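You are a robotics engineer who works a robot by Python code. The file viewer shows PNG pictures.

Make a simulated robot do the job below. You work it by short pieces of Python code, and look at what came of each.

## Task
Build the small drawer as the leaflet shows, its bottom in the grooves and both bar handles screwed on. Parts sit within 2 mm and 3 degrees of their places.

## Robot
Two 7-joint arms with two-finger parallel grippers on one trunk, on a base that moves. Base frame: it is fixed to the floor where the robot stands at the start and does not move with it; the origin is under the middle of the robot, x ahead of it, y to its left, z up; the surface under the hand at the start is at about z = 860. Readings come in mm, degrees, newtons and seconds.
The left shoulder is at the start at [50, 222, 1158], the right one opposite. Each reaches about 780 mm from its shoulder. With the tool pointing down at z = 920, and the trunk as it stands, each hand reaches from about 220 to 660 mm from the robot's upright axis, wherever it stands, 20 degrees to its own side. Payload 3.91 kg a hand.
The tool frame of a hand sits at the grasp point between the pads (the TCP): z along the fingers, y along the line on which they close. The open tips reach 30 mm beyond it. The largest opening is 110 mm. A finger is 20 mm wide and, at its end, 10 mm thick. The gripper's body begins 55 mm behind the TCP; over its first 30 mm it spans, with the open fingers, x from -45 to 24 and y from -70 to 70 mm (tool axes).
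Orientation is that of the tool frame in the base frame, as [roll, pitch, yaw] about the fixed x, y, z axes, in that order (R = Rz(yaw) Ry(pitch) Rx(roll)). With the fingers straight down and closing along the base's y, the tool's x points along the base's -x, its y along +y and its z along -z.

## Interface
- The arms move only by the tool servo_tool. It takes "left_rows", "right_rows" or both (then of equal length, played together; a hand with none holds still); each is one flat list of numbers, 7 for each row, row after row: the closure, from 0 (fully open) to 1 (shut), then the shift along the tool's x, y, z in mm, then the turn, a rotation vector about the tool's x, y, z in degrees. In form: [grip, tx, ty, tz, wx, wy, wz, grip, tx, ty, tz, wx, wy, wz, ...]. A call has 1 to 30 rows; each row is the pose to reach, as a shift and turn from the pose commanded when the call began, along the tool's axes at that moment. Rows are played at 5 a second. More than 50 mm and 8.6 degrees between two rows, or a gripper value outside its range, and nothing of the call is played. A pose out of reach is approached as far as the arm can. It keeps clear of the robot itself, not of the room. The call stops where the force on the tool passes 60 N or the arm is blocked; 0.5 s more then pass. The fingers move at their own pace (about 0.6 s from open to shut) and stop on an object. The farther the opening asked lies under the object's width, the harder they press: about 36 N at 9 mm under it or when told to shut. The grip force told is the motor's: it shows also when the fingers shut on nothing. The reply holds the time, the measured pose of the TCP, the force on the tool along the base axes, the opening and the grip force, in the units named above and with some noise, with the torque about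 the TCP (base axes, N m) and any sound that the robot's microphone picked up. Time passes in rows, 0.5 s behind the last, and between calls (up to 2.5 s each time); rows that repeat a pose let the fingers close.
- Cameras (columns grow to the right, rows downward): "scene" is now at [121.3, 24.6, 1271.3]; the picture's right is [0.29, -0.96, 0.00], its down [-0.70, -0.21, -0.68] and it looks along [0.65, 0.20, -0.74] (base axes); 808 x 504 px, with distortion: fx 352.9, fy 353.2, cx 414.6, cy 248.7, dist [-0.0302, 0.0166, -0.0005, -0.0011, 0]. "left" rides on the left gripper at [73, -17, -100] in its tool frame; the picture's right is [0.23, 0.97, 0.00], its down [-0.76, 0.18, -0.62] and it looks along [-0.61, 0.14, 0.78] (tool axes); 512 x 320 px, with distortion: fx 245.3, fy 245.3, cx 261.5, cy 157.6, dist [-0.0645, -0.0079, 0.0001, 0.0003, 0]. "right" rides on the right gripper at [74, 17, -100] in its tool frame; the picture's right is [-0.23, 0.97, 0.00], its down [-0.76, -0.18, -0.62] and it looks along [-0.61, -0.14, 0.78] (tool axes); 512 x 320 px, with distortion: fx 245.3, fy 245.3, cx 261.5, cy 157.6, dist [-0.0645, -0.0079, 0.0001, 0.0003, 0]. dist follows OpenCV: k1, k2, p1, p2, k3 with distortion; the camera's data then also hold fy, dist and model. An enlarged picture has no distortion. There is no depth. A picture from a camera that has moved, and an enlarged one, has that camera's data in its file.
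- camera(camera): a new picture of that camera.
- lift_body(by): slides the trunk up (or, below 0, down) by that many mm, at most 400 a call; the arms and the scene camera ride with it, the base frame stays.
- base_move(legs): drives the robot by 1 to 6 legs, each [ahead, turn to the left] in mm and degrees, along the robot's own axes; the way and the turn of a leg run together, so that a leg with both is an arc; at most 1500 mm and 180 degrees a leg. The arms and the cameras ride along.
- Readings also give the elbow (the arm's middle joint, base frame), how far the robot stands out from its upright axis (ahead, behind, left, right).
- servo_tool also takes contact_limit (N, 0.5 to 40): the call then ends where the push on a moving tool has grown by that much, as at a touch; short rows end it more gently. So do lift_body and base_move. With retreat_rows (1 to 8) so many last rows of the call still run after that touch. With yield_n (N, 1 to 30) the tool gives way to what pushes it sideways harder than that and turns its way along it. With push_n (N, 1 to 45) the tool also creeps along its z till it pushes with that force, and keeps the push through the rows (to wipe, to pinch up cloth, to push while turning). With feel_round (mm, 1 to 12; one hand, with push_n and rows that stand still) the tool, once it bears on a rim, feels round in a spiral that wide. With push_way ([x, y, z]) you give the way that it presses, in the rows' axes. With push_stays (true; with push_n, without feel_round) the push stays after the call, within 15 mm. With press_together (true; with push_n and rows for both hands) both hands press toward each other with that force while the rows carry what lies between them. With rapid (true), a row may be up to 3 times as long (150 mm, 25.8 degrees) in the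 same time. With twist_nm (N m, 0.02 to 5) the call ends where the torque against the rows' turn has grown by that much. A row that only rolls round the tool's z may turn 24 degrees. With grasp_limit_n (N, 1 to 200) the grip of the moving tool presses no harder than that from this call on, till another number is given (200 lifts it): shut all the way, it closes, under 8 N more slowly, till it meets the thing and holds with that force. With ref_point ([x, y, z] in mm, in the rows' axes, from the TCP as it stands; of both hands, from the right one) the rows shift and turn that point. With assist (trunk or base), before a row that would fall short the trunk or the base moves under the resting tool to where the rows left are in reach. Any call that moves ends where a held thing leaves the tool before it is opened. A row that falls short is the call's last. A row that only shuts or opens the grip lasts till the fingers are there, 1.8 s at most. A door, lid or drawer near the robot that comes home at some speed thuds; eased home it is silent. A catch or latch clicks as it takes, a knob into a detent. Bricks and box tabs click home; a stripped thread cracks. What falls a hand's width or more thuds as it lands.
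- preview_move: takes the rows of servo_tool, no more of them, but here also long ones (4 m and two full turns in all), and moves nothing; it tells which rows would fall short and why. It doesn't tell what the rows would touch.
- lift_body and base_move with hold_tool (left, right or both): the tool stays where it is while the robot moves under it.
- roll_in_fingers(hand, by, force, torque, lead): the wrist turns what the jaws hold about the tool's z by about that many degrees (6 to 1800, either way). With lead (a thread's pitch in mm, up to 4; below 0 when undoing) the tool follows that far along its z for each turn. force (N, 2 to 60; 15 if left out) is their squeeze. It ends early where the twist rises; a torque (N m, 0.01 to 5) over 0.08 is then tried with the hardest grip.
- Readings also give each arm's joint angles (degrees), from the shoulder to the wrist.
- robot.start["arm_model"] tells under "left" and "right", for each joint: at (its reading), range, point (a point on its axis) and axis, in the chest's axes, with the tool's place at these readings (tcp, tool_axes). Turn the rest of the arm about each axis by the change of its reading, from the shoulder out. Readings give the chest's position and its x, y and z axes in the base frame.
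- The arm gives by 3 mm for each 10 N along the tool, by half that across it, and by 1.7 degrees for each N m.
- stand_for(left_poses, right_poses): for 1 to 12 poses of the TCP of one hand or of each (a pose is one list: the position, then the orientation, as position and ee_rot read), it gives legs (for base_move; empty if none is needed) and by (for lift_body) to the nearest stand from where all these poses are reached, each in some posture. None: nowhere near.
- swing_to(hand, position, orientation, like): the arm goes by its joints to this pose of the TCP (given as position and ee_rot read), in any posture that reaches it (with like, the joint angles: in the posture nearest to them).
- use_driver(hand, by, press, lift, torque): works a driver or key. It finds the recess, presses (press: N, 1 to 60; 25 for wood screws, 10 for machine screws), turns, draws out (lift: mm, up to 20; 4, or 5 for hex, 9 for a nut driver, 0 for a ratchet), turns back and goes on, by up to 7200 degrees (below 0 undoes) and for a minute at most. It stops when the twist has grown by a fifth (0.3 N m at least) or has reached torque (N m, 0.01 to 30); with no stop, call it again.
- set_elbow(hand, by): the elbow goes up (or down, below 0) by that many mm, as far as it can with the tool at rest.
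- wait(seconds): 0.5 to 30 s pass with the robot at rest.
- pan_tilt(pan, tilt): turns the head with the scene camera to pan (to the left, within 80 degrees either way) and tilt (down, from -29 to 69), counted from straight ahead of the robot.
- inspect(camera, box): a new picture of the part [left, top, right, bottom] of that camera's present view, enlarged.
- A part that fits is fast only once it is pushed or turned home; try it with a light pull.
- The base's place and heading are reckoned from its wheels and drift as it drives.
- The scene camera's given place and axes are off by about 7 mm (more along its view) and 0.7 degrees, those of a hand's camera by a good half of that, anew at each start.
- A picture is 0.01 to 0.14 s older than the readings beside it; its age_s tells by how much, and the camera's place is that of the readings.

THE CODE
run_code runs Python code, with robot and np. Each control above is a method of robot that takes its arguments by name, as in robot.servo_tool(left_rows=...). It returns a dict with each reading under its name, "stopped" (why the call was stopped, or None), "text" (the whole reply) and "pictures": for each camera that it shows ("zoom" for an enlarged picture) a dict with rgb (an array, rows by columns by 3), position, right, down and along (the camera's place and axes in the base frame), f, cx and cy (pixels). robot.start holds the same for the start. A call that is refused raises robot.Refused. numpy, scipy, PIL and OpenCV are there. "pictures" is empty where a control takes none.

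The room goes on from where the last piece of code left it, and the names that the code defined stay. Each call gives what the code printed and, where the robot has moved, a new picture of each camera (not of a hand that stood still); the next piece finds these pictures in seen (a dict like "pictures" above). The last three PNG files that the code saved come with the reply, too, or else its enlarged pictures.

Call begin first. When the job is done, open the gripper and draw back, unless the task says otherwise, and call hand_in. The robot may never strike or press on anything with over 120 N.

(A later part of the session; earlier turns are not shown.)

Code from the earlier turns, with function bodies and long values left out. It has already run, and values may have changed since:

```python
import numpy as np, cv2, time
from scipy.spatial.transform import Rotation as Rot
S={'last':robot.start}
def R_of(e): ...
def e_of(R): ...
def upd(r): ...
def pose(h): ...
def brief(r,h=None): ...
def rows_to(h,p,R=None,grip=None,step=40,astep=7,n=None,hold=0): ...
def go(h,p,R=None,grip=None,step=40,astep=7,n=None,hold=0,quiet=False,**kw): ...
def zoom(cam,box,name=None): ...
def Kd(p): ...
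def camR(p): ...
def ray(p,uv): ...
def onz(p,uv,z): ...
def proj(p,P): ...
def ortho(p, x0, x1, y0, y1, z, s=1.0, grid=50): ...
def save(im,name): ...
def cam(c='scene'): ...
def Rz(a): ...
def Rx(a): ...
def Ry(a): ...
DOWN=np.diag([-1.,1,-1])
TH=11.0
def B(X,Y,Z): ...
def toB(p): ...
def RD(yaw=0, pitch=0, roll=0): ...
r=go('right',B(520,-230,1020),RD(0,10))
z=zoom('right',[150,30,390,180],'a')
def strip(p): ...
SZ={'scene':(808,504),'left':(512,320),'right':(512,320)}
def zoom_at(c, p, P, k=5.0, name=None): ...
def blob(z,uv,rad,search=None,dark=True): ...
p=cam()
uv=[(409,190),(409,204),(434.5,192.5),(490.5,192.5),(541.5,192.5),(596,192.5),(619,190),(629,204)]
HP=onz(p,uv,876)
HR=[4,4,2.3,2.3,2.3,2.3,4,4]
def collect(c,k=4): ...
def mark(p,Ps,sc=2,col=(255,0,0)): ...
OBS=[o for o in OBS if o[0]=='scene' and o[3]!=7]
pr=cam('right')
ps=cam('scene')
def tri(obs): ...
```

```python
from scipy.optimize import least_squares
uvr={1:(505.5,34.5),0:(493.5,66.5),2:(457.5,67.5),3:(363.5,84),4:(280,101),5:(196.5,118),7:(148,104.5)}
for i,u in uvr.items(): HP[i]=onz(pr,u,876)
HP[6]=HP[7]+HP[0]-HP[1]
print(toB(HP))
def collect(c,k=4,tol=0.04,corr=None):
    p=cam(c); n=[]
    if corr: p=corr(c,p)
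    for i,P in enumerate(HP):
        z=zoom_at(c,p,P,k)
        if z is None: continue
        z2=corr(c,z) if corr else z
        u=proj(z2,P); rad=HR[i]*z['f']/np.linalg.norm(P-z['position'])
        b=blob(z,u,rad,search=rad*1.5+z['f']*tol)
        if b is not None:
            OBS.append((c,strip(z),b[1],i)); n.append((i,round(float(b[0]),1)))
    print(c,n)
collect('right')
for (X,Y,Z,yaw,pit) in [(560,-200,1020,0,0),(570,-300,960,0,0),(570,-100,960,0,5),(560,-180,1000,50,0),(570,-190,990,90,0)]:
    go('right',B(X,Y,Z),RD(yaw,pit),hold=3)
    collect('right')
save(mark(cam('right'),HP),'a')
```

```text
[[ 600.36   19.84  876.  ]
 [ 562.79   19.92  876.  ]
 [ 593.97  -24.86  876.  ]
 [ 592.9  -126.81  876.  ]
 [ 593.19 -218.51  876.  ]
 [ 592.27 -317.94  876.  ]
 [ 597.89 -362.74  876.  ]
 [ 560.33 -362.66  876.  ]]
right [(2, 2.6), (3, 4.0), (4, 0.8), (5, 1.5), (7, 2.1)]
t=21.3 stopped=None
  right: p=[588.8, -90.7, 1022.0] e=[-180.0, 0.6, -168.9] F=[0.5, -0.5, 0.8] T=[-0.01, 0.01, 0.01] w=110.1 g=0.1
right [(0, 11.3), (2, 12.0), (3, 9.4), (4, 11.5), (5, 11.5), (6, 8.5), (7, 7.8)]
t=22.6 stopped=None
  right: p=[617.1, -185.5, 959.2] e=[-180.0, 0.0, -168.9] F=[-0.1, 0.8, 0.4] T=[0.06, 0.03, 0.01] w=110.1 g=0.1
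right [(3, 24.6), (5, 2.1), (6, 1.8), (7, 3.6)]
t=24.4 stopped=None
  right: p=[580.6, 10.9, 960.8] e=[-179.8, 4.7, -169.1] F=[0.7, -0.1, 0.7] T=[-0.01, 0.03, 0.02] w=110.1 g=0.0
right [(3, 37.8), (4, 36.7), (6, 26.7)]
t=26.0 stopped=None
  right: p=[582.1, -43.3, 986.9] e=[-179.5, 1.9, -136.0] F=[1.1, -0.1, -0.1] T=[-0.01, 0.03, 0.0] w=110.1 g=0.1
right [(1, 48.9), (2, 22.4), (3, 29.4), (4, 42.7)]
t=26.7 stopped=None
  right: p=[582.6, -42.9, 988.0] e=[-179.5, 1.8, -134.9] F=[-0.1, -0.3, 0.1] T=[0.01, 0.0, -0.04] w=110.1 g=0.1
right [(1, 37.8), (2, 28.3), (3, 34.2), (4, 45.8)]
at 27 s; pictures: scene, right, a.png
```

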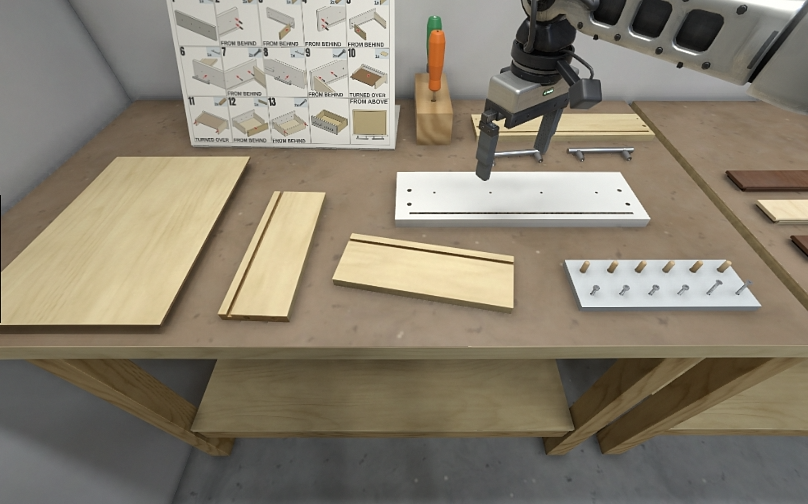

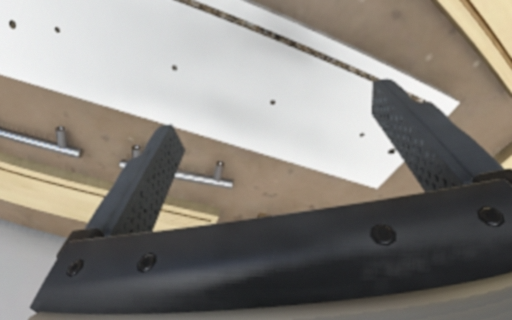

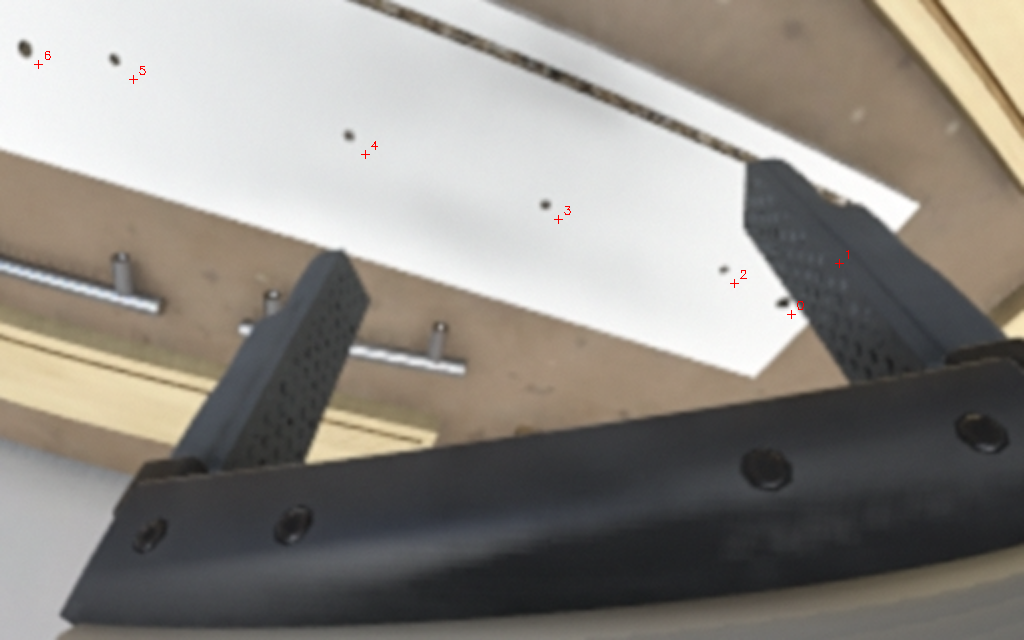

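```python
print(S['last']['text'])
AM=robot.start['arm_model']
def fk_chest(h,q,full=False):
    m=AM[h]; R=np.eye(3); t=np.zeros(3); pts=[];axs=[]
    for i in range(7):
        a=np.array(m['axis'][i]); a=a/np.linalg.norm(a); c=np.array(m['point'][i])
        pts.append(R@c+t); axs.append(R@a)
        th=np.radians(q[i]-m['at'][i]); K=np.array([[0,-a[2],a[1]],[a[2],0,-a[0]],[-a[1],a[0],0]])
        Ri=np.eye(3)+np.sin(th)*K+(1-np.cos(th))*K@K
        t=R@(c-Ri@c)+t; R=R@Ri
    T=np.array(m['tool_axes']).T; U,_,V=np.linalg.svd(T); T=U@V
    p=R@np.array(m['tcp'])+t
    return (p,R@T,np.array(pts),np.array(axs)) if full else (p,R@T)
def chest():
    st=S['st']; return np.array(st['chest position']), np.array(st['chest axes']).T
def fk(h,q):
    c,C=chest(); p,R=fk_chest(h,q); return c+C@p, C@R
for h in ('left','right'):
    p_,R_=fk(h,S['st'][h+'_joint angles']); print(p_,e_of(R_),pose(h)[0])
for (X,Y,Z,yaw,pit) in [(560,-220,1000,-40,0),(570,-280,970,-80,0),(570,-300,970,-120,0),(570,-250,960,-60,-15),(560,-250,950,-20,30)]:
    go('right',B(X,Y,Z),RD(yaw,pit),hold=3)
    collect('right')
```

```text
t: 26.7
left_position: [226.4, 392.8, 1200.0]
left_ee_rot: [-179.8, 0.1, -168.7]
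left_force: [-0.5, 0.3, -0.6]
left_torque: [0.01, 0.04, 0.0]
left_gripper_width: 110.3
left_grasp_force: 0.0
left_joint angles: [159.6, 72.0, -120.9, 112.1, 122.9, -115.6, 42.2]
left_elbow: [-1.2, 509.3, 1256.6]
right_position: [582.6, -42.9, 988.0]
right_ee_rot: [-179.5, 1.8, -134.9]
right_force: [-0.1, -0.3, 0.1]
right_torque: [0.01, 0.0, -0.04]
right_gripper_width: 110.1
right_grasp_force: 0.1
right_joint angles: [91.8, 25.4, -89.2, 66.6, -89.9, 90.3, -172.7]
right_elbow: [388.1, -264.6, 1165.2]
right hand out of reach, approached as far as the arm can: row 1 (row 1: joint 7 at its end (1 is at the shoulder); short by 4.0 mm and 6.0 degrees)
right joints allow a turn about the tool's z of: [340.0, 0.0]
trunk travel left (down, up): [-399.0, 83.0]
robot x, y, heading: [-1.6, 2.1, 11.2]
stands out: [612.0, 293.0, 568.0, 395.0]
chest position: [-0.4, 0.1, 1157.2]
chest axes: [[0.9813, 0.1927, 0.0002], [-0.1927, 0.9813, -0.0002], [-0.0003, 0.0002, 1.0]]
head pan, tilt: [0.0, 48.0]
[ 226.14  392.5  1199.87] [-179.88    0.07 -168.77] [ 226.4  392.8 1200. ]
[582.01 -43.73 987.21] [-179.45    1.87 -134.97] [582.6 -42.9 988. ]
t=29.6 stopped=None
  right: p=[591.6, -109.9, 999.2] e=[-179.8, -0.1, 150.5] F=[-0.2, -0.9, -0.6] T=[0.01, 0.01, -0.01] w=110.1 g=0.1
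right [(3, 22.9), (4, 15.7), (5, 13.9), (6, 13.2), (7, 14.4)]
t=31.5 stopped=None
  right: p=[612.3, -164.9, 969.0] e=[179.9, 0.0, 111.2] F=[-0.1, 0.2, -0.4] T=[-0.01, 0.0, -0.03] w=110.1 g=0.0
right [(5, 29.7), (6, 28.0), (7, 26.8)]
t=33.4 stopped=None
  right: p=[617.3, -186.0, 970.2] e=[179.9, -0.2, 70.9] F=[-0.3, 0.4, 0.1] T=[0.0, 0.0, 0.02] w=110.1 g=0.0
right [(7, 44.2)]
t=35.9 stopped=None
  right: p=[606.9, -137.4, 961.1] e=[-179.9, -15.3, 131.1] F=[-0.6, 0.4, 0.2] T=[-0.02, 0.02, 0.0] w=110.1 g=0.0
right [(4, 32.4), (5, 31.7)]
t=38.6 stopped=None
  right: p=[596.4, -138.3, 949.0] e=[-179.9, 30.0, 171.0] F=[-0.4, -0.4, 0.3] T=[0.01, 0.02, -0.02] w=110.1 g=0.1
right [(4, 6.2), (5, 6.8), (7, 4.1)]
at 39 s; pictures: scene, right, 143_zoom.png, 144_zoom.png, 145_zoom.png
```

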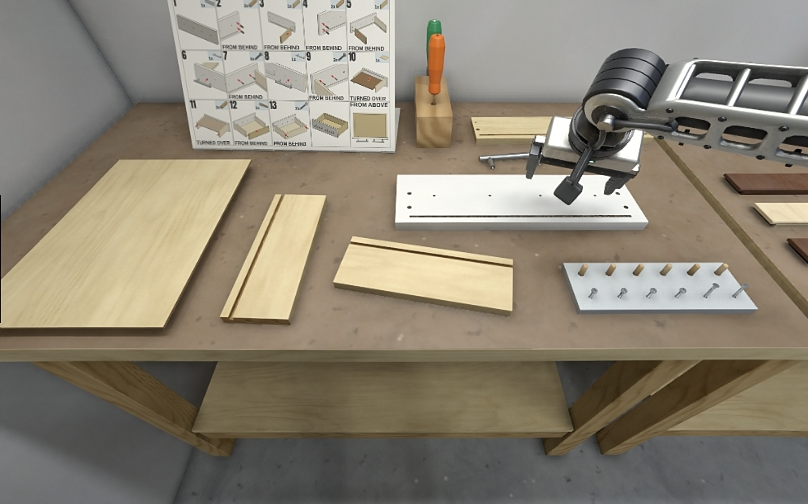

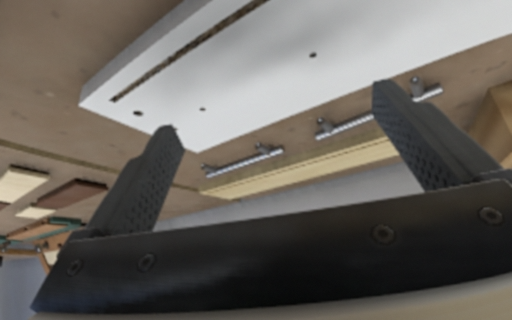

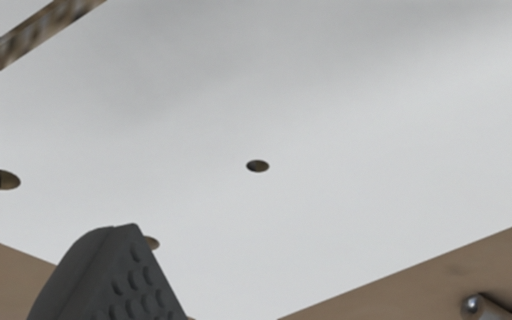

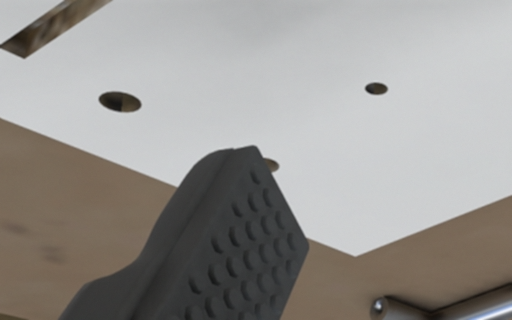

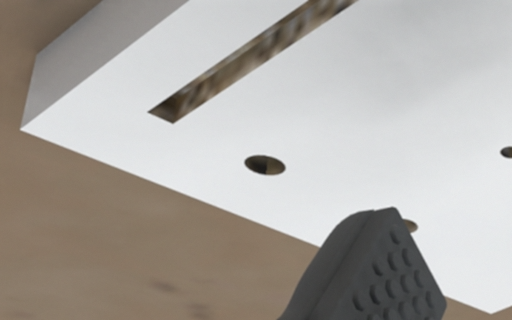

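```python
CAL={'left':np.zeros(6),'right':np.zeros(6),'scene':np.zeros(6)}
def corr_with(d,p):
    q=dict(p); R=camR(p); R2=R@Rot.from_rotvec(d[3:],degrees=True).as_matrix()
    q['position']=np.array(p['position'],float)+R@d[:3]; q['right'],q['down'],q['along']=R2[:,0],R2[:,1],R2[:,2]
    return q
def corr(c,p): return corr_with(CAL[c],p)
def fit(cams,obs,verbose=True):
    def res(x):
        P=x[6*len(cams):].reshape(-1,3); out=[]
        for c,z,uv,i in obs:
            d=x[6*cams.index(c):6*cams.index(c)+6] if c in cams else CAL[c]
            q=corr_with(d,z); cc=(P[i]-q['position'])@camR(q)
            e=(np.array([cc[0]/cc[2]*z['f']+z['cx'],cc[1]/cc[2]*z['f']+z['cy']])-uv)*cc[2]/z['f']
            out+=list(e)
        for k,c in enumerate(cams):
            s=(5,0.5) if c=='scene' else (3,0.3)
            out+=list(x[6*k:6*k+3]/s[0]*0.3)+list(x[6*k+3:6*k+6]/s[1]*0.3)
        out+=list((P[:,2]-P[:,2].mean())*2); out+=list((P-HP).ravel()*0.001)
        return np.array(out)
    x0=np.r_[np.concatenate([CAL[c] for c in cams]),HP.ravel()]
    s=least_squares(res,x0,loss='soft_l1',f_scale=0.5)
    e=res(s.x)[:2*len(obs)].reshape(-1,2)
    return s.x[:6*len(cams)].reshape(-1,6), s.x[6*len(cams):].reshape(-1,3), e
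obs=[o for o in OBS if o[0]=='right']
d,P,e=fit(['right'],obs)
print(d); print(toB(P))
for o,ee in zip(obs,e): print(o[3],toB(o[1]['position']),ee)
```

```text
[[-3.17 -1.37 13.04  0.06 -0.51 -0.45]]
[[ 599.25   -1.77  876.  ]
 [ 578.56    7.78  876.  ]
 [ 592.68  -43.81  876.01]
 [ 592.64 -138.95  875.94]
 [ 592.03 -226.38  875.99]
 [ 591.71 -321.78  876.  ]
 [ 597.44 -364.09  876.02]
 [ 561.8  -363.97  876.  ]]
2 [ 430.41 -210.7  1104.9 ] [-1.75 -0.24]
3 [ 430.41 -210.7  1104.9 ] [-1.46 -0.22]
4 [ 430.41 -210.7  1104.9 ] [-1.2 -0.6]
5 [ 430.41 -210.7  1104.9 ] [-0.79 -0.87]
7 [ 430.41 -210.7  1104.9 ] [-0.53 -0.83]
0 [ 486.59 -185.25 1120.8 ] [0. 0.]
2 [ 486.59 -185.25 1120.8 ] [ 0.27 -0.58]
3 [ 486.59 -185.25 1120.8 ] [ 0.35 -0.14]
4 [ 486.59 -185.25 1120.8 ] [ 0.36 -0.23]
5 [ 486.59 -185.25 1120.8 ] [ 0.5  -0.09]
6 [ 486.59 -185.25 1120.8 ] [0.53 0.  ]
7 [ 486.59 -185.25 1120.8 ] [0.63 0.06]
3 [ 498.22 -282.15 1059.6 ] [ 0.28 -0.33]
5 [ 498.22 -282.15 1059.6 ] [ 0.13 -0.26]
6 [ 498.22 -282.15 1059.6 ] [ 0.08 -0.2 ]
7 [ 498.22 -282.15 1059.6 ] [-0.01 -0.14]
3 [ 490.18  -83.46 1053.9 ] [-0.32 -0.13]
4 [ 490.18  -83.46 1053.9 ] [-0.33 -0.33]
6 [ 490.18  -83.46 1053.9 ] [ 0.25 -0.31]
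1 [ 488.51 -180.12 1084.2 ] [2.81 0.08]
2 [ 488.51 -180.12 1084.2 ] [-1.07  0.15]
3 [ 488.51 -180.12 1084.2 ] [-0.91  0.51]
4 [ 488.51 -180.12 1084.2 ] [-0.54  0.43]
1 [ 489.88 -183.04 1082.7 ] [-3.23 -0.1 ]
2 [ 489.88 -183.04 1082.7 ] [0.76 0.83]
3 [ 489.88 -183.04 1082.7 ] [0.34 0.85]
4 [ 489.88 -183.04 1082.7 ] [0.16 0.51]
3 [ 515.23 -161.07 1097.6 ] [0.03 0.11]
4 [ 515.23 -161.07 1097.6 ] [-0.34  0.17]
5 [ 515.23 -161.07 1097.6 ] [-0.51  0.23]
6 [ 515.23 -161.07 1097.6 ] [-0.66  0.29]
7 [ 515.23 -161.07 1097.6 ] [-0.55  0.36]
5 [ 572.83 -203.34 1068.2 ] [0.21 0.7 ]
6 [ 572.83 -203.34 1068.2 ] [0.15 0.74]
7 [ 572.83 -203.34 1068.2 ] [0.39 0.64]
7 [ 620.95 -245.59 1070.9 ] [-0.42 -1.6 ]
4 [ 561.74 -203.22 1075.9 ] [0.28 0.  ]
5 [ 561.74 -203.22 1075.9 ] [ 0.54 -0.28]
4 [ 458.95 -194.85  996.3 ] [ 0.9  -0.05]
5 [ 458.95 -194.85  996.3 ] [0.43 0.25]
7 [ 458.95 -194.85  996.3 ] [0.25 0.2 ]
at 39 s; pictures: none, as the robot has not moved
```

```python
def fit(cams,obs):
    n=len(HP); m=6*len(cams)
    def unpack(x): return np.c_[x[m:m+2*n].reshape(-1,2)+HP[:,:2],np.full(n,x[-1]+HP[0,2])]
    def res(x):
        P=unpack(x); out=[]
        for c,z,uv,i in obs:
            d=x[6*cams.index(c):6*cams.index(c)+6] if c in cams else CAL[c]
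            q=corr_with(d,z); cc=(P[i]-q['position'])@camR(q)
            e=(np.array([cc[0]/cc[2]*z['f']+z['cx'],cc[1]/cc[2]*z['f']+z['cy']])-uv)*cc[2]/z['f']
            out+=list(e)
        for k,c in enumerate(cams):
            s=(5,0.5) if c=='scene' else (3,0.3)
            out+=list(x[6*k:6*k+3]/s[0]*0.3)+list(x[6*k+3:6*k+6]/s[1]*0.3)
        out+=list(x[m:]*0.001)
        return np.array(out)
    x0=np.r_[np.concatenate([CAL[c] for c in cams]),np.zeros(2*n+1)]
    s=least_squares(res,x0); s=least_squares(res,s.x,loss='soft_l1',f_scale=0.5)
    e=res(s.x)[:2*len(obs)].reshape(-1,2)
    return s.x[:m].reshape(-1,6), unpack(s.x), e
OBS=[o for o in OBS if not(o[0]=='right' and o[3]==1)]
obs=[o for o in OBS if o[0]=='right']
d,P,e=fit(['right'],obs)
print(d); print(toB(P))
for o,ee in zip(obs,e): print(o[3],toB(o[1]['position']),ee)
```

```text
[[-3.23 -1.38 13.01  0.05 -0.5  -0.45]]
[[ 599.27   -1.68  875.98]
 [ 562.79   19.92  875.98]
 [ 592.7   -43.75  875.98]
 [ 592.62 -138.94  875.98]
 [ 592.03 -226.38  875.98]
 [ 591.72 -321.8   875.98]
 [ 597.46 -364.13  875.98]
 [ 561.81 -363.99  875.98]]
2 [ 430.41 -210.7  1104.9 ] [-1.77 -0.25]
3 [ 430.41 -210.7  1104.9 ] [-1.47 -0.22]
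4 [ 430.41 -210.7  1104.9 ] [-1.21 -0.61]
5 [ 430.41 -210.7  1104.9 ] [-0.8  -0.88]
7 [ 430.41 -210.7  1104.9 ] [-0.54 -0.83]
0 [ 486.59 -185.25 1120.8 ] [0. 0.]
2 [ 486.59 -185.25 1120.8 ] [ 0.26 -0.58]
3 [ 486.59 -185.25 1120.8 ] [ 0.35 -0.14]
4 [ 486.59 -185.25 1120.8 ] [ 0.35 -0.24]
5 [ 486.59 -185.25 1120.8 ] [ 0.49 -0.09]
6 [ 486.59 -185.25 1120.8 ] [0.51 0.  ]
7 [ 486.59 -185.25 1120.8 ] [0.61 0.06]
3 [ 498.22 -282.15 1059.6 ] [ 0.27 -0.33]
5 [ 498.22 -282.15 1059.6 ] [ 0.13 -0.26]
6 [ 498.22 -282.15 1059.6 ] [ 0.08 -0.2 ]
7 [ 498.22 -282.15 1059.6 ] [-0.01 -0.14]
3 [ 490.18  -83.46 1053.9 ] [-0.31 -0.12]
4 [ 490.18  -83.46 1053.9 ] [-0.32 -0.33]
6 [ 490.18  -83.46 1053.9 ] [ 0.25 -0.31]
2 [ 488.51 -180.12 1084.2 ] [-1.06  0.15]
3 [ 488.51 -180.12 1084.2 ] [-0.89  0.51]
4 [ 488.51 -180.12 1084.2 ] [-0.53  0.43]
2 [ 489.88 -183.04 1082.7 ] [0.77 0.84]
3 [ 489.88 -183.04 1082.7 ] [0.35 0.86]
4 [ 489.88 -183.04 1082.7 ] [0.16 0.51]
3 [ 515.23 -161.07 1097.6 ] [0.02 0.11]
4 [ 515.23 -161.07 1097.6 ] [-0.35  0.17]
5 [ 515.23 -161.07 1097.6 ] [-0.52  0.22]
6 [ 515.23 -161.07 1097.6 ] [-0.66  0.27]
7 [ 515.23 -161.07 1097.6 ] [-0.56  0.36]
5 [ 572.83 -203.34 1068.2 ] [0.22 0.7 ]
6 [ 572.83 -203.34 1068.2 ] [0.16 0.73]
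7 [ 572.83 -203.34 1068.2 ] [0.4  0.63]
7 [ 620.95 -245.59 1070.9 ] [-0.41 -1.61]
4 [ 561.74 -203.22 1075.9 ] [0.28 0.01]
5 [ 561.74 -203.22 1075.9 ] [ 0.55 -0.29]
4 [ 458.95 -194.85  996.3 ] [ 0.9  -0.05]
5 [ 458.95 -194.85  996.3 ] [0.43 0.25]
7 [ 458.95 -194.85  996.3 ] [0.25 0.19]
at 39 s; pictures: none, as the robot has not moved
```

```python
CAL['right']=d[0]; HP[[0,2,3,4,5,6,7]]=P[[0,2,3,4,5,6,7]]; HP[1]=HP[0]+HP[7]-HP[6]
OBS=[]
def blank(): save(np.zeros((2,2,3),np.uint8),'a')
def wait(s=1.0): return upd(robot.wait(seconds=s))
def blob(z,uv,rad,search=None,minbg=120):
    g=cv2.cvtColor(z['rgb'],cv2.COLOR_RGB2GRAY).astype(float)
    H,W=g.shape; s=int(search or 4*rad+25)
    x0=int(max(0,uv[0]-s));x1=int(min(W,uv[0]+s));y0=int(max(0,uv[1]-s));y1=int(min(H,uv[1]+s))
    if x1-x0<10 or y1-y0<10: return None
    c=g[y0:y1,x0:x1]; bg=np.percentile(c,75)
    if bg<minbg: return None
    m=(c<bg*0.72).astype(np.uint8)
    m=cv2.morphologyEx(m,cv2.MORPH_CLOSE,np.ones((3,3),np.uint8))
    cs,_=cv2.findContours(m,cv2.RETR_EXTERNAL,cv2.CHAIN_APPROX_NONE)
    best=None
    for k in cs:
        if len(k)<8: continue
        x,y,w,h=cv2.boundingRect(k)
        if x==0 or y==0 or x+w>=c.shape[1] or y+h>=c.shape[0]: continue
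        if max(w,h)>3.2*rad+4 or max(w,h)<1.2*rad: continue
        f=np.zeros_like(m); cv2.drawContours(f,[cv2.convexHull(k)],-1,1,-1)
        M=cv2.moments(f); cx,cy=M['m10']/M['m00']+x0,M['m01']/M['m00']+y0
        d=np.hypot(cx-uv[0],cy-uv[1])
        if best is None or d<best[0]: best=(d,np.array([cx,cy]),max(w,h))
    return best
poses=[(540,-300,960,0,0),(560,-200,1030,0,0),(550,-80,970,10,5),(520,-150,1000,0,20),(560,-180,990,25,-10),(560,-220,1000,-40,0),(570,-230,980,-80,0),(600,-250,1000,-110,10),(600,-260,1000,-150,0),(570,-250,980,-60,-15),(560,-300,945,-20,20)]
for (X,Y,Z,yaw,pit) in poses:
    go('right',B(X,Y,Z),RD(yaw,pit),grip=1,hold=1,quiet=True); wait(1.0)
    collect('right',corr=corr,tol=0.025)
d,P,e=fit(['right'],OBS)
print(d); print(toB(P))
for o,ee in zip(OBS,e): print(o[3],toB(o[1]['position']),ee)
blank()
```

```text
right [(3, 3.9), (4, 2.7), (6, 3.0), (7, 3.9)]
right [(0, 3.1), (2, 4.0), (3, 2.2), (4, 2.5), (5, 2.9), (6, 3.1), (7, 2.9)]
right [(0, 9.4), (1, 11.8), (2, 7.0), (3, 4.8), (4, 2.4)]
right [(0, 3.3), (1, 4.2), (2, 1.5), (3, 1.5), (4, 1.2), (5, 2.4), (6, 3.0), (7, 3.9)]
right [(0, 5.2), (1, 5.6), (2, 4.4), (3, 3.0), (4, 1.8), (5, 0.6), (6, 1.6), (7, 1.4)]
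right [(3, 7.7), (4, 6.3), (6, 5.5), (7, 5.6)]
right [(4, 2.7)]
right [(4, 4.4), (5, 3.8), (6, 3.3)]
right [(3, 4.1), (4, 1.5), (5, 0.7), (6, 0.1), (7, 1.4)]
right [(4, 2.1)]
right [(4, 6.3), (6, 5.6), (7, 6.2)]
[[-3.77 -0.01 12.29  0.44 -0.21 -0.59]]
[[ 598.01    0.88  875.61]
 [ 561.89    0.85  875.61]
 [ 592.08  -41.67  875.61]
 [ 592.06 -137.95  875.61]
 [ 592.01 -226.18  875.61]
 [ 591.98 -322.24  875.61]
 [ 597.83 -364.77  875.61]
 [ 561.87 -364.9   875.61]]
3 [ 466.57 -282.52 1059.4 ] [-0.15  0.23]
4 [ 466.57 -282.52 1059.4 ] [-0.32  0.32]
6 [ 466.57 -282.52 1059.4 ] [-0.31  0.56]
7 [ 466.57 -282.52 1059.4 ] [-0.35  0.51]
0 [ 487.72 -183.64 1130.4 ] [-0.17 -0.95]
2 [ 487.72 -183.64 1130.4 ] [-0.19 -0.75]
3 [ 487.72 -183.64 1130.4 ] [-0.18 -0.44]
4 [ 487.72 -183.64 1130.4 ] [-0.12 -0.23]
5 [ 487.72 -183.64 1130.4 ] [0.13 0.  ]
6 [ 487.72 -183.64 1130.4 ] [0.05 0.05]
7 [ 487.72 -183.64 1130.4 ] [-0.06  0.1 ]
0 [ 466.18  -77.48 1063.7 ] [-0.05  0.2 ]
1 [ 466.18  -77.48 1063.7 ] [-0.12  0.16]
2 [ 466.18  -77.48 1063.7 ] [0.07 0.24]
3 [ 466.18  -77.48 1063.7 ] [0.1 0.2]
4 [ 466.18  -77.48 1063.7 ] [0.11 0.1 ]
0 [ 415.41 -132.19 1067.6 ] [0.6  0.13]
1 [ 415.41 -132.19 1067.6 ] [ 0.54 -0.18]
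2 [ 415.41 -132.19 1067.6 ] [0.54 0.13]
3 [ 415.41 -132.19 1067.6 ] [0.29 0.16]
4 [ 415.41 -132.19 1067.6 ] [0.05 0.24]
5 [ 415.41 -132.19 1067.6 ] [0.03 0.16]
6 [ 415.41 -132.19 1067.6 ] [-0.    0.26]
7 [ 415.41 -132.19 1067.6 ] [0.03 0.16]
0 [ 501.33 -186.99 1101.7 ] [-0.38  0.13]
1 [ 501.33 -186.99 1101.7 ] [-0.43 -0.05]
2 [ 501.33 -186.99 1101.7 ] [-0.48  0.02]
3 [ 501.33 -186.99 1101.7 ] [-0.4  -0.09]
4 [ 501.33 -186.99 1101.7 ] [-0.37 -0.2 ]
5 [ 501.33 -186.99 1101.7 ] [-0.24 -0.17]
6 [ 501.33 -186.99 1101.7 ] [-0.1  -0.33]
7 [ 501.33 -186.99 1101.7 ] [-0.06 -0.29]
3 [ 514.67 -161.37 1099.  ] [ 0.93 -0.74]
4 [ 514.67 -161.37 1099.  ] [ 0.85 -0.43]
6 [ 514.67 -161.37 1099.  ] [0.63 0.05]
7 [ 514.67 -161.37 1099.  ] [0.47 0.15]
4 [ 574.03 -153.14 1080.  ] [-0.1 -0.3]
4 [ 645.98 -170.8  1085.6 ] [ 0.32 -0.54]
5 [ 645.98 -170.8  1085.6 ] [ 0.32 -0.17]
6 [ 645.98 -170.8  1085.6 ] [0.27 0.16]
3 [ 673.83 -239.27 1099.8 ] [0.47 0.22]
4 [ 673.83 -239.27 1099.8 ] [0.03 0.36]
5 [ 673.83 -239.27 1099.8 ] [-0.27  0.26]
6 [ 673.83 -239.27 1099.8 ] [-0.51  0.5 ]
7 [ 673.83 -239.27 1099.8 ] [-0.3   0.33]
4 [ 561.34 -204.26 1094.5 ] [-0.09  0.18]
4 [ 469.06 -246.63 1013.3 ] [-0.24 -0.72]
6 [ 469.06 -246.63 1013.3 ] [ 0.16 -0.85]
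7 [ 469.06 -246.63 1013.3 ] [ 0.18 -0.89]
at 69 s; pictures: scene, right
```

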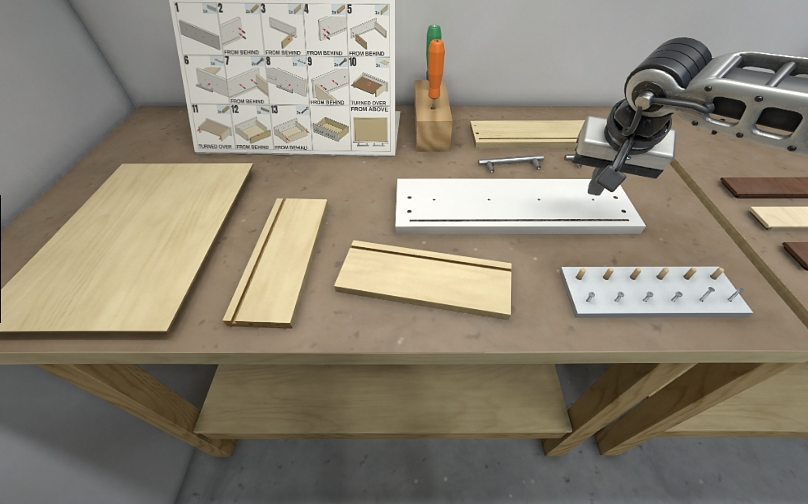

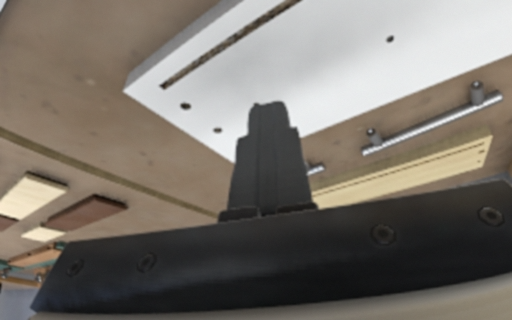

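```python
CAL['right']=d[0]; HP=P.copy()
def T2W(h,v):
    p,R=pose(h); return p+np.array(v,float)@R.T
def ccam(c):
    r=upd(robot.camera(camera=c)); return corr(c,r['pictures'][c])
def zat(c,P,k=5,p=None):
    p=p or ccam(c); z=zoom_at(c,p,P,k)
    return None if z is None else corr(c,z)
go('right',B(500,-170,940),RD(0,0),grip=1,hold=1); wait(1)
z=zat('right',T2W('right',[0,0,20]),4)
tips=T2W('right',[[10,10,30],[10,-10,30],[10,0,30],[10,0,0],[-10,0,30]])
save(mark(z,tips),'a')
r=go('right',B(500,-170,902),hold=1)
r=go('right',B(500,-170,880),step=2,contact_limit=4)
print(r['text'])
```

```text
t=70.7 stopped=None
  right: p=[524.1, -74.0, 940.4] e=[-179.9, 0.0, -168.8] F=[-1.2, 0.1, 0.5] T=[0.05, 0.02, 0.01] w=0.4 g=27.3
t=72.4 stopped=None
  right: p=[521.1, -71.3, 899.6] e=[-179.9, 0.1, -168.9] F=[-0.5, -0.2, 0.1] T=[0.01, 0.0, 0.0] w=0.4 g=28.0
t=74.7 stopped=stopped in row 9 (right hand): the force on the tool changed by as much as was asked; the commanded pose now lies on the row's line, as far along as the tool got
  right: p=[522.9, -70.9, 889.9] e=[-179.9, 0.0, -168.9] F=[-0.4, 0.6, 0.5] T=[0.0, 0.02, 0.01] w=0.4 g=28.2
t: 74.7
left_position: [226.4, 392.8, 1199.8]
left_ee_rot: [-179.8, 0.0, -168.7]
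left_force: [0.2, 0.6, -0.7]
left_torque: [-0.01, 0.02, 0.01]
left_gripper_width: 110.3
left_grasp_force: 0.2
left_joint angles: [158.4, 73.9, -121.2, 114.6, 121.3, -114.4, 42.7]
left_elbow: [-5.3, 510.9, 1263.5]
right_position: [522.9, -70.9, 889.9]
right_ee_rot: [-179.9, 0.0, -168.9]
right_force: [-0.4, 0.6, 0.5]
right_torque: [0.0, 0.02, 0.01]
right_gripper_width: 0.4
right_grasp_force: 28.2
right_joint angles: [81.5, 34.6, -94.7, 84.0, -96.1, 79.8, -129.7]
right_elbow: [369.1, -309.6, 1135.9]
right joints allow a turn about the tool's z of: [300.0, -40.0]
trunk travel left (down, up): [-415.0, 68.0]
robot x, y, heading: [-1.6, 2.1, 11.2]
stands out: [547.0, 293.0, 571.0, 440.0]
chest position: [-1.0, -0.3, 1173.0]
chest axes: [[0.9813, 0.1927, 0.0001], [-0.1927, 0.9813, 0.0], [-0.0001, 0.0, 1.0]]
head pan, tilt: [0.0, 48.0]
stopped in row 9 (right hand): the force on the tool changed by as much as was asked; the commanded pose now lies on the row's line, as far along as the tool got
at 75 s; pictures: scene, right, a.png
```

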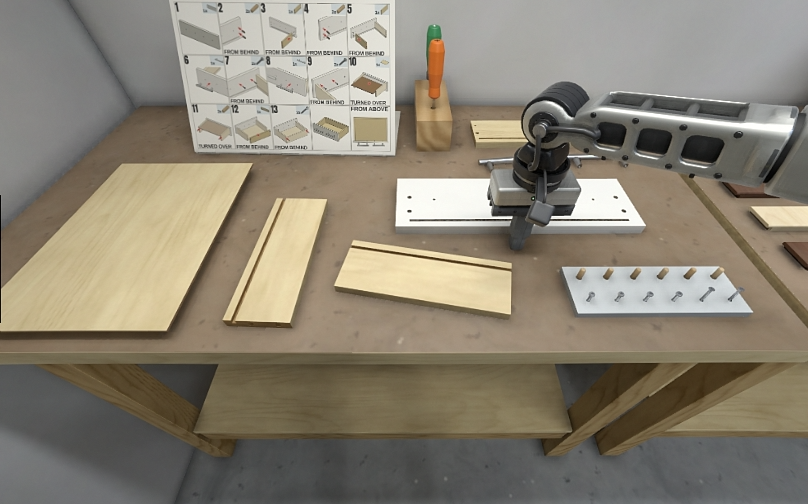

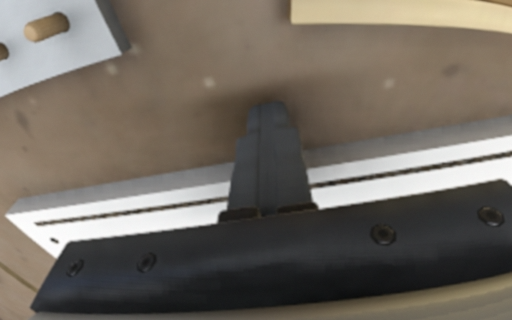

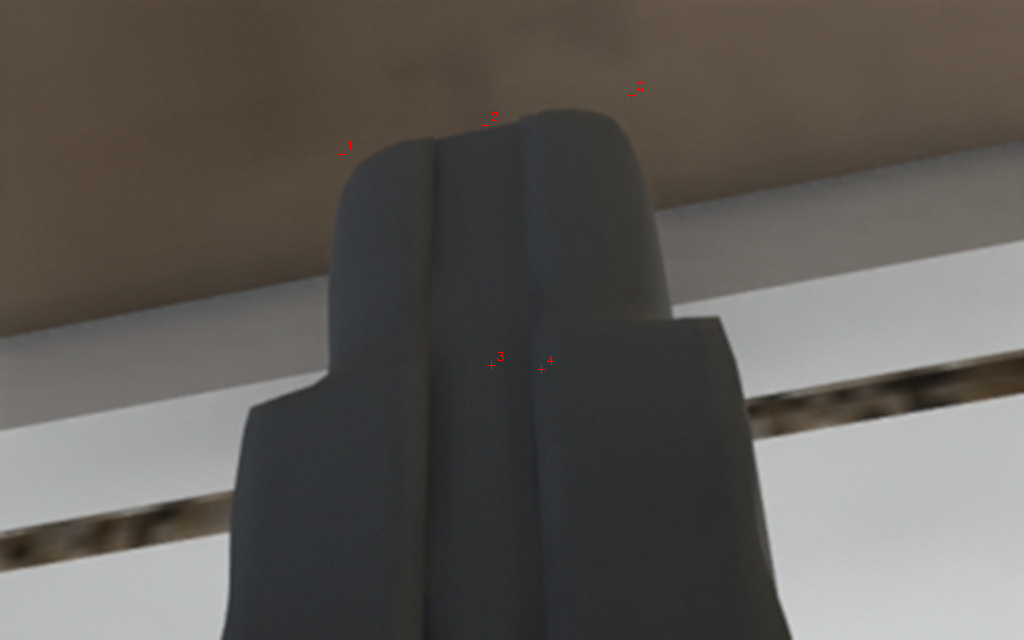

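```python
go('right',B(500,-170,1000),quiet=True)
go('right',B(400,-430,1080),RD(-10,0))
for pn,tl in [(0,48),(-20,40),(15,55),(-30,55),(10,30)]:
    upd(robot.pan_tilt(pan=pn,tilt=tl)); wait(0.5); collect('scene',6,tol=0.035)
upd(robot.pan_tilt(pan=0,tilt=48))
go('left',B(480,150,1080),RD(0,10),grip=1)
for (X,Y,Z,yaw,pit) in [(530,-30,1000,0,5),(550,10,960,0,0),(540,0,980,-25,15),(550,0,1000,30,0),(560,-20,990,70,0),(580,0,1000,110,0),(560,-10,945,0,20),(580,0,985,20,-10)]:
    go('left',B(X,Y,Z),RD(yaw,pit),grip=1,hold=1,quiet=True); wait(1.0)
    collect('left',corr=corr,tol=0.06)
d,P,e=fit(['right','left','scene'],OBS)
print(d); print(toB(P))
for o,ee in zip(OBS,e):
    if o[0]!='right' and np.abs(ee).max()>0.6: print(o[0],o[3],toB(o[1]['position']),ee)
for c in CAL: print(c,np.sqrt(np.mean([ee**2 for o,ee in zip(OBS,e) if o[0]==c])))
blank()
```

```text
t=77.8 stopped=None
  right: p=[474.2, -344.4, 1079.5] e=[179.7, -0.1, -179.0] F=[-0.1, 1.6, 0.3] T=[-0.03, 0.0, 0.01] w=0.4 g=28.0
scene [(0, 52.9), (1, 55.8), (2, 55.0), (3, 54.8), (4, 55.6), (5, 56.3), (6, 38.5), (7, 58.3)]
scene [(0, 52.0), (1, 53.0), (2, 51.3), (3, 50.6), (4, 50.4), (5, 49.7), (6, 35.4), (7, 50.4)]
scene [(0, 58.6), (1, 59.8), (2, 59.0), (3, 60.1), (4, 61.8), (5, 64.8), (6, 45.8), (7, 68.4)]
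scene [(0, 51.6), (1, 71.1), (2, 69.0), (3, 65.3), (4, 62.8), (5, 60.2), (6, 27.3), (7, 59.4)]
scene [(0, 47.3), (1, 48.8), (2, 48.9), (3, 52.3), (4, 56.7), (5, 60.9), (6, 63.6), (7, 67.1)]
t=90.2 stopped=None
  left: p=[442.4, 239.7, 1077.9] e=[-180.0, 9.8, -169.0] F=[-0.2, 0.6, 0.1] T=[-0.06, 0.0, 0.01] w=0.1 g=27.5
left [(1, 19.2), (2, 16.2), (3, 17.8), (4, 16.8)]
left [(1, 23.1), (2, 20.4), (3, 22.3)]
left [(1, 21.6), (2, 15.9), (3, 12.6), (4, 10.4), (5, 11.0)]
left [(0, 14.7), (1, 17.8), (2, 18.2)]
left [(0, 20.0), (1, 19.4), (2, 25.3)]
left [(0, 33.4), (1, 30.2), (2, 39.0)]
left [(1, 24.0), (2, 22.5), (3, 26.4)]
left [(1, 18.7), (2, 18.9), (3, 23.6)]
[[-3.45 -0.16 12.29  0.29 -0.42 -0.36]
 [-6.81  2.42 -0.06  0.49  0.52 -0.81]
 [ 2.78  6.63  5.52 -0.33  0.68  0.59]]
[[ 598.55   -0.34  876.48]
 [ 563.11   -0.07  876.48]
 [ 592.94  -42.63  876.48]
 [ 592.63 -138.47  876.48]
 [ 591.98 -226.44  876.48]
 [ 591.36 -322.13  876.48]
 [ 596.73 -364.94  876.48]
 [ 561.18 -364.48  876.48]]
scene 0 [ 124.34    0.28 1284.6 ] [  0.12 -23.66]
scene 6 [ 124.34    0.28 1284.6 ] [-14.09 -24.23]
scene 0 [ 125.94  -30.8  1296.8 ] [0.3  0.71]
scene 6 [ 125.94  -30.8  1296.8 ] [-17.78 -20.77]
scene 0 [ 114.23   20.07 1274.8 ] [  4.36 -23.31]
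scene 6 [ 114.23   20.07 1274.8 ] [ -9.07 -26.29]
scene 0 [ 106.68  -38.16 1274.8 ] [ -8.24 -22.13]
scene 1 [ 106.68  -38.16 1274.8 ] [0.76 0.23]
scene 2 [ 106.68  -38.16 1274.8 ] [0.72 0.14]
scene 4 [ 106.68  -38.16 1274.8 ] [ 0.62 -0.18]
scene 6 [ 106.68  -38.16 1274.8 ] [-18.4  -19.26]
scene 0 [ 136.05   17.05 1313.4 ] [-0.34  1.08]
scene 1 [ 136.05   17.05 1313.4 ] [-0.31  0.79]
scene 2 [ 136.05   17.05 1313.4 ] [-0.32  0.7 ]
scene 6 [ 136.05   17.05 1313.4 ] [0.44 0.79]
left 3 [ 476.5    -8.68 1058.7 ] [-0.8   0.01]
left 2 [ 442.14   24.18 1058.2 ] [0.65 0.38]
left 3 [ 442.14   24.18 1058.2 ] [1.   0.26]
left 4 [ 442.14   24.18 1058.2 ] [0.68 0.06]
left 0 [ 618.34  -64.06 1100.7 ] [-1.34  0.14]
left 1 [ 618.34  -64.06 1100.7 ] [-1.9  -0.01]
left 2 [ 618.34  -64.06 1100.7 ] [-1.85 -0.01]
left 0.5200986660815157
right 0.4934567593516103
scene 7.669050367188409
at 113 s; pictures: scene, right, left
```

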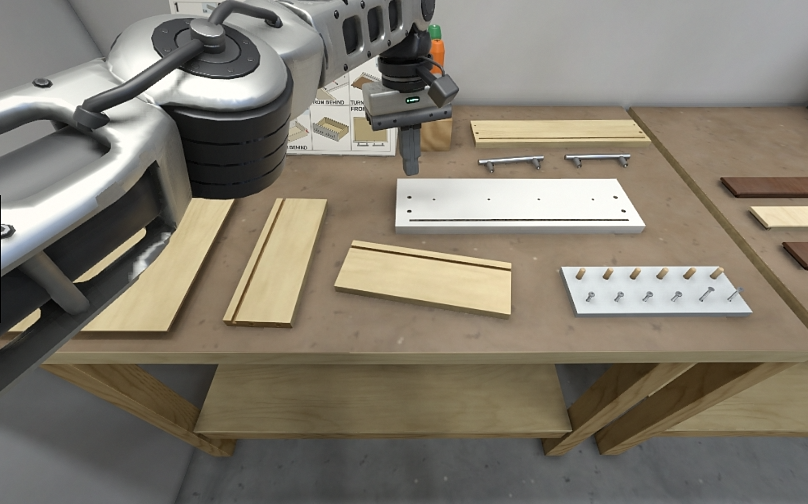

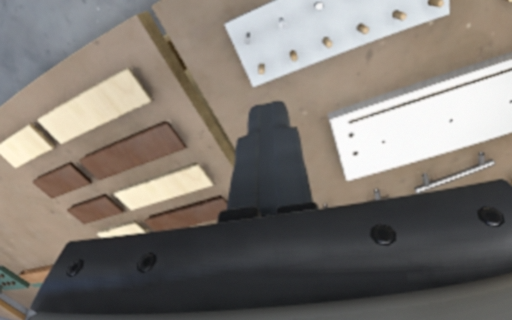

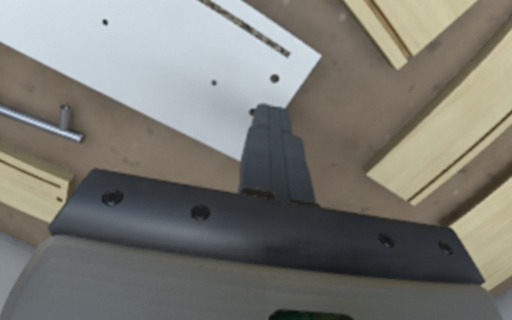

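```python
OBS=[o for o,ee in zip(OBS,e) if np.abs(ee).max()<5]
d,P,e=fit(['right','left','scene'],OBS)
print(d); print(toB(P))
for c in CAL: print(c,np.sqrt(np.mean([ee**2 for o,ee in zip(OBS,e) if o[0]==c])))
for c in ('left','right'):
    ob=[o for o in OBS if o[0]==c]
    d1,P1,e1=fit([c],ob); print(c,d1,np.sqrt(np.mean(e1**2))); print(toB(P1)[:5])
CAL['right'],CAL['left'],CAL['scene']=d; HP=P.copy()
z=zat('left',T2W('left',[0,0,20]),4)
save(mark(z,T2W('left',[[10,10,30],[10,-10,30],[10,0,30],[10,0,0],[-10,0,30]]),1.5),'a')
```

```text
[[-3.48 -0.3  12.62  0.3  -0.42 -0.38]
 [-6.91  1.96  0.07  0.44  0.52 -0.79]
 [ 1.93  6.83  6.2  -0.34  0.77  0.61]]
[[ 598.86   -0.41  876.2 ]
 [ 563.04   -0.19  876.2 ]
 [ 592.83  -42.75  876.2 ]
 [ 592.5  -138.53  876.2 ]
 [ 591.88 -226.46  876.2 ]
 [ 591.23 -322.15  876.2 ]
 [ 597.1  -364.7   876.2 ]
 [ 561.12 -364.49  876.2 ]]
left 0.49115025107971444
right 0.46761465525647167
scene 0.32765980885302826
left [[-6.78 -0.11  0.23  0.31  0.19 -0.27]] 0.34431310125998205
[[ 598.95   -1.72  874.19]
 [ 562.86   -1.04  874.19]
 [ 592.27  -44.03  874.19]
 [ 590.7  -139.73  874.19]
 [ 589.15 -227.7   874.19]]
right [[-3.77 -0.01 12.29  0.44 -0.21 -0.59]] 0.36137363943035833
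[[ 598.01    0.88  875.61]
 [ 561.89    0.85  875.61]
 [ 592.08  -41.67  875.61]
 [ 592.06 -137.95  875.61]
 [ 592.01 -226.18  875.61]]
at 113 s; pictures: a.png
```

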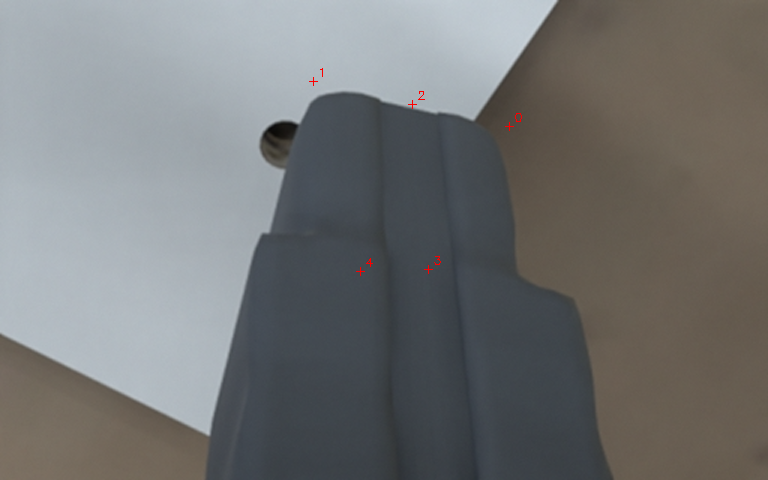

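```python
CAL['left']=fit(['left'],[o for o in OBS if o[0]=='left'])[0][0]
CAL['right']=fit(['right'],[o for o in OBS if o[0]=='right'])[0][0]
go('left',B(480,150,1100),RD(0,10),quiet=True)
go('left',B(330,400,1130),RD(0,10),quiet=True); wait(1)
def zoom_pts(c,Ps,p=None,margin=6,maxk=6):
    p=p or ccam(c); uv=np.atleast_2d(proj(p,Ps)); W,H=SZ[c]
    lo=uv.min(0)-margin; hi=uv.max(0)+margin; cen=(lo+hi)/2
    w=min(W-1,max(hi[0]-lo[0],(hi[1]-lo[1])*W/H,W/maxk)); h=w*H/W
    l=np.clip(cen[0]-w/2,0,W-w-0.01); t=np.clip(cen[1]-h/2,0,H-h-0.01)
    return corr(c,zoom(c,[l,t,l+w,t+h]))
def plane_view(z,O,ex,ey,x0,x1,y0,y1,s,grid):
    # image right = ex, image up = ey
    W=int((x1-x0)*s);H=int((y1-y0)*s)
    xs=x0+(np.arange(W)+.5)/s; ys=y1-(np.arange(H)+.5)/s
    X,Y=np.meshgrid(xs,ys)
    P=np.array(O,float)+X[...,None]*ex+Y[...,None]*ey
    uv=proj(z,P.reshape(-1,3)).reshape(H,W,2).astype(np.float32)
    return np.ascontiguousarray(cv2.remap(z['rgb'],uv[...,0],uv[...,1],cv2.INTER_CUBIC))
def annotate(im,x0,x1,y0,y1,s,grid,sx=1):
    for x in np.arange(np.ceil(x0/grid)*grid,x1,grid):
        c_=int((x-x0)*s); cv2.putText(im,str(int(round(sx*x))),(c_-12,10),0,0.35,(255,0,0),1)
        for y in np.arange(np.ceil(y0/grid)*grid,y1,grid): cv2.drawMarker(im,(c_,int((y1-y)*s)),(255,0,0),cv2.MARKER_CROSS,3,1)
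    for y in np.arange(np.ceil(y0/grid)*grid,y1,grid): cv2.putText(im,str(int(round(y))),(1,int((y1-y)*s)+4),0,0.35,(255,0,0),1)
    return im
def top(c,X0,X1,Y0,Y1,Z,s=None,grid=10,name=None,z=None):
    # bench coords: up=+X, left=+Y
    if z is None: z=zoom_pts(c,[B(x,y,Z) for x in(X0,X1) for y in (Y0,Y1)])
    s=s or min(800/(Y1-Y0),600/(X1-X0))
    im=plane_view(z,B(0,0,Z),B(0,-1,0),B(1,0,0),-Y1,-Y0,X0,X1,s,grid)
    annotate(im,-Y1,-Y0,X0,X1,s,grid,-1)
    if name: save(im,name)
    return im
a=top('scene',510,665,-60,40,876,s=4); b=top('scene',510,665,-400,-300,876,s=4)
save(np.hstack([a,b]),'a')
a=top('scene',340,440,140,270,872,s=4); b=top('scene',520,620,140,270,872,s=4)
save(np.hstack([a,b]),'b')
a=top('scene',770,890,-180,-80,872,s=4); b=top('scene',770,890,-540,-440,872,s=4)
save(np.hstack([a,b]),'c')
```

```text
at 118 s; pictures: scene, left, a.png, b.png, c.png
```

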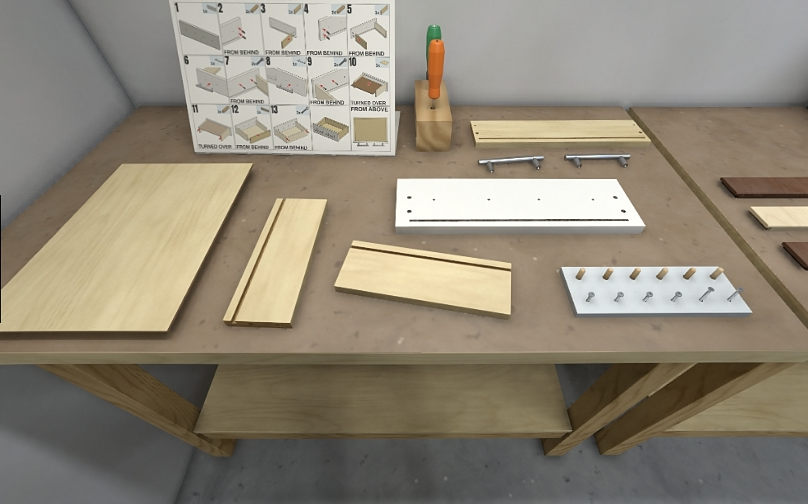

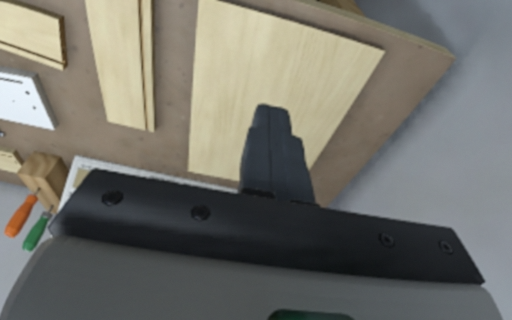

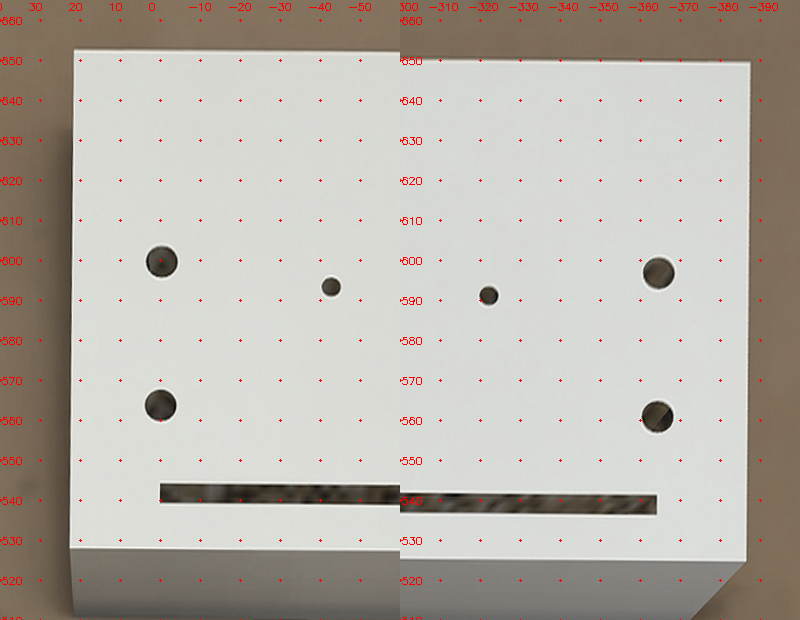

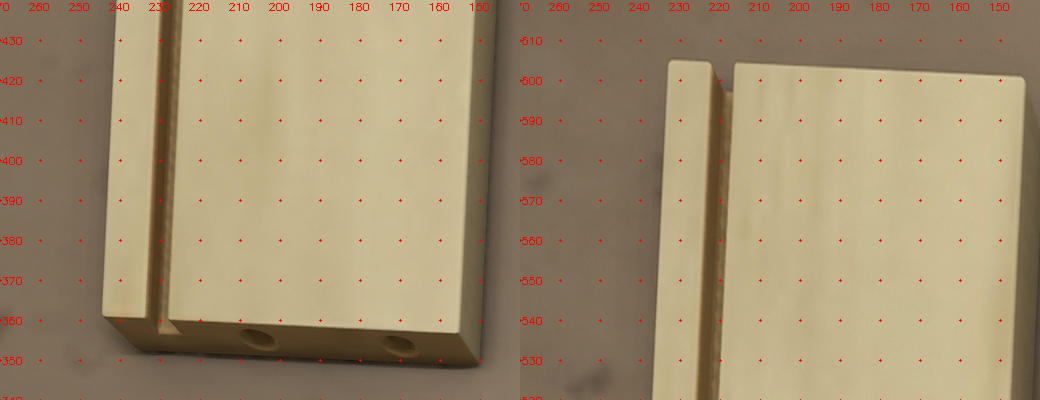

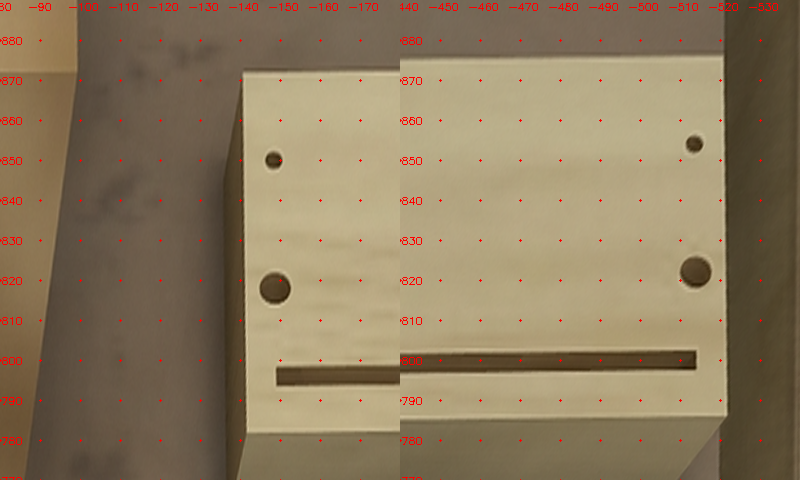

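```python
go('left',B(480,200,1060),RD(-35,35),grip=0,hold=1); wait(1)
zl=zoom_pts('left',[B(840,-60,860),B(900,-60,1100),B(800,-60,1100),B(940,-60,860)]); 
zs=zoom_pts('scene',[B(800,-60,860),B(900,-60,1100),B(800,-60,1100),B(940,-60,860)])
save(cv2.resize(zl['rgb'],None,fx=2,fy=2,interpolation=cv2.INTER_CUBIC),'a'); save(zs['rgb'],'b')
```

```text
t=120.4 stopped=None
  left: p=[434.3, 288.9, 1062.6] e=[179.9, 34.8, 155.6] F=[0.3, 0.4, -0.4] T=[0.0, -0.01, -0.03] w=109.8 g=0.0
at 121 s; pictures: scene, left, a.png, b.png
```

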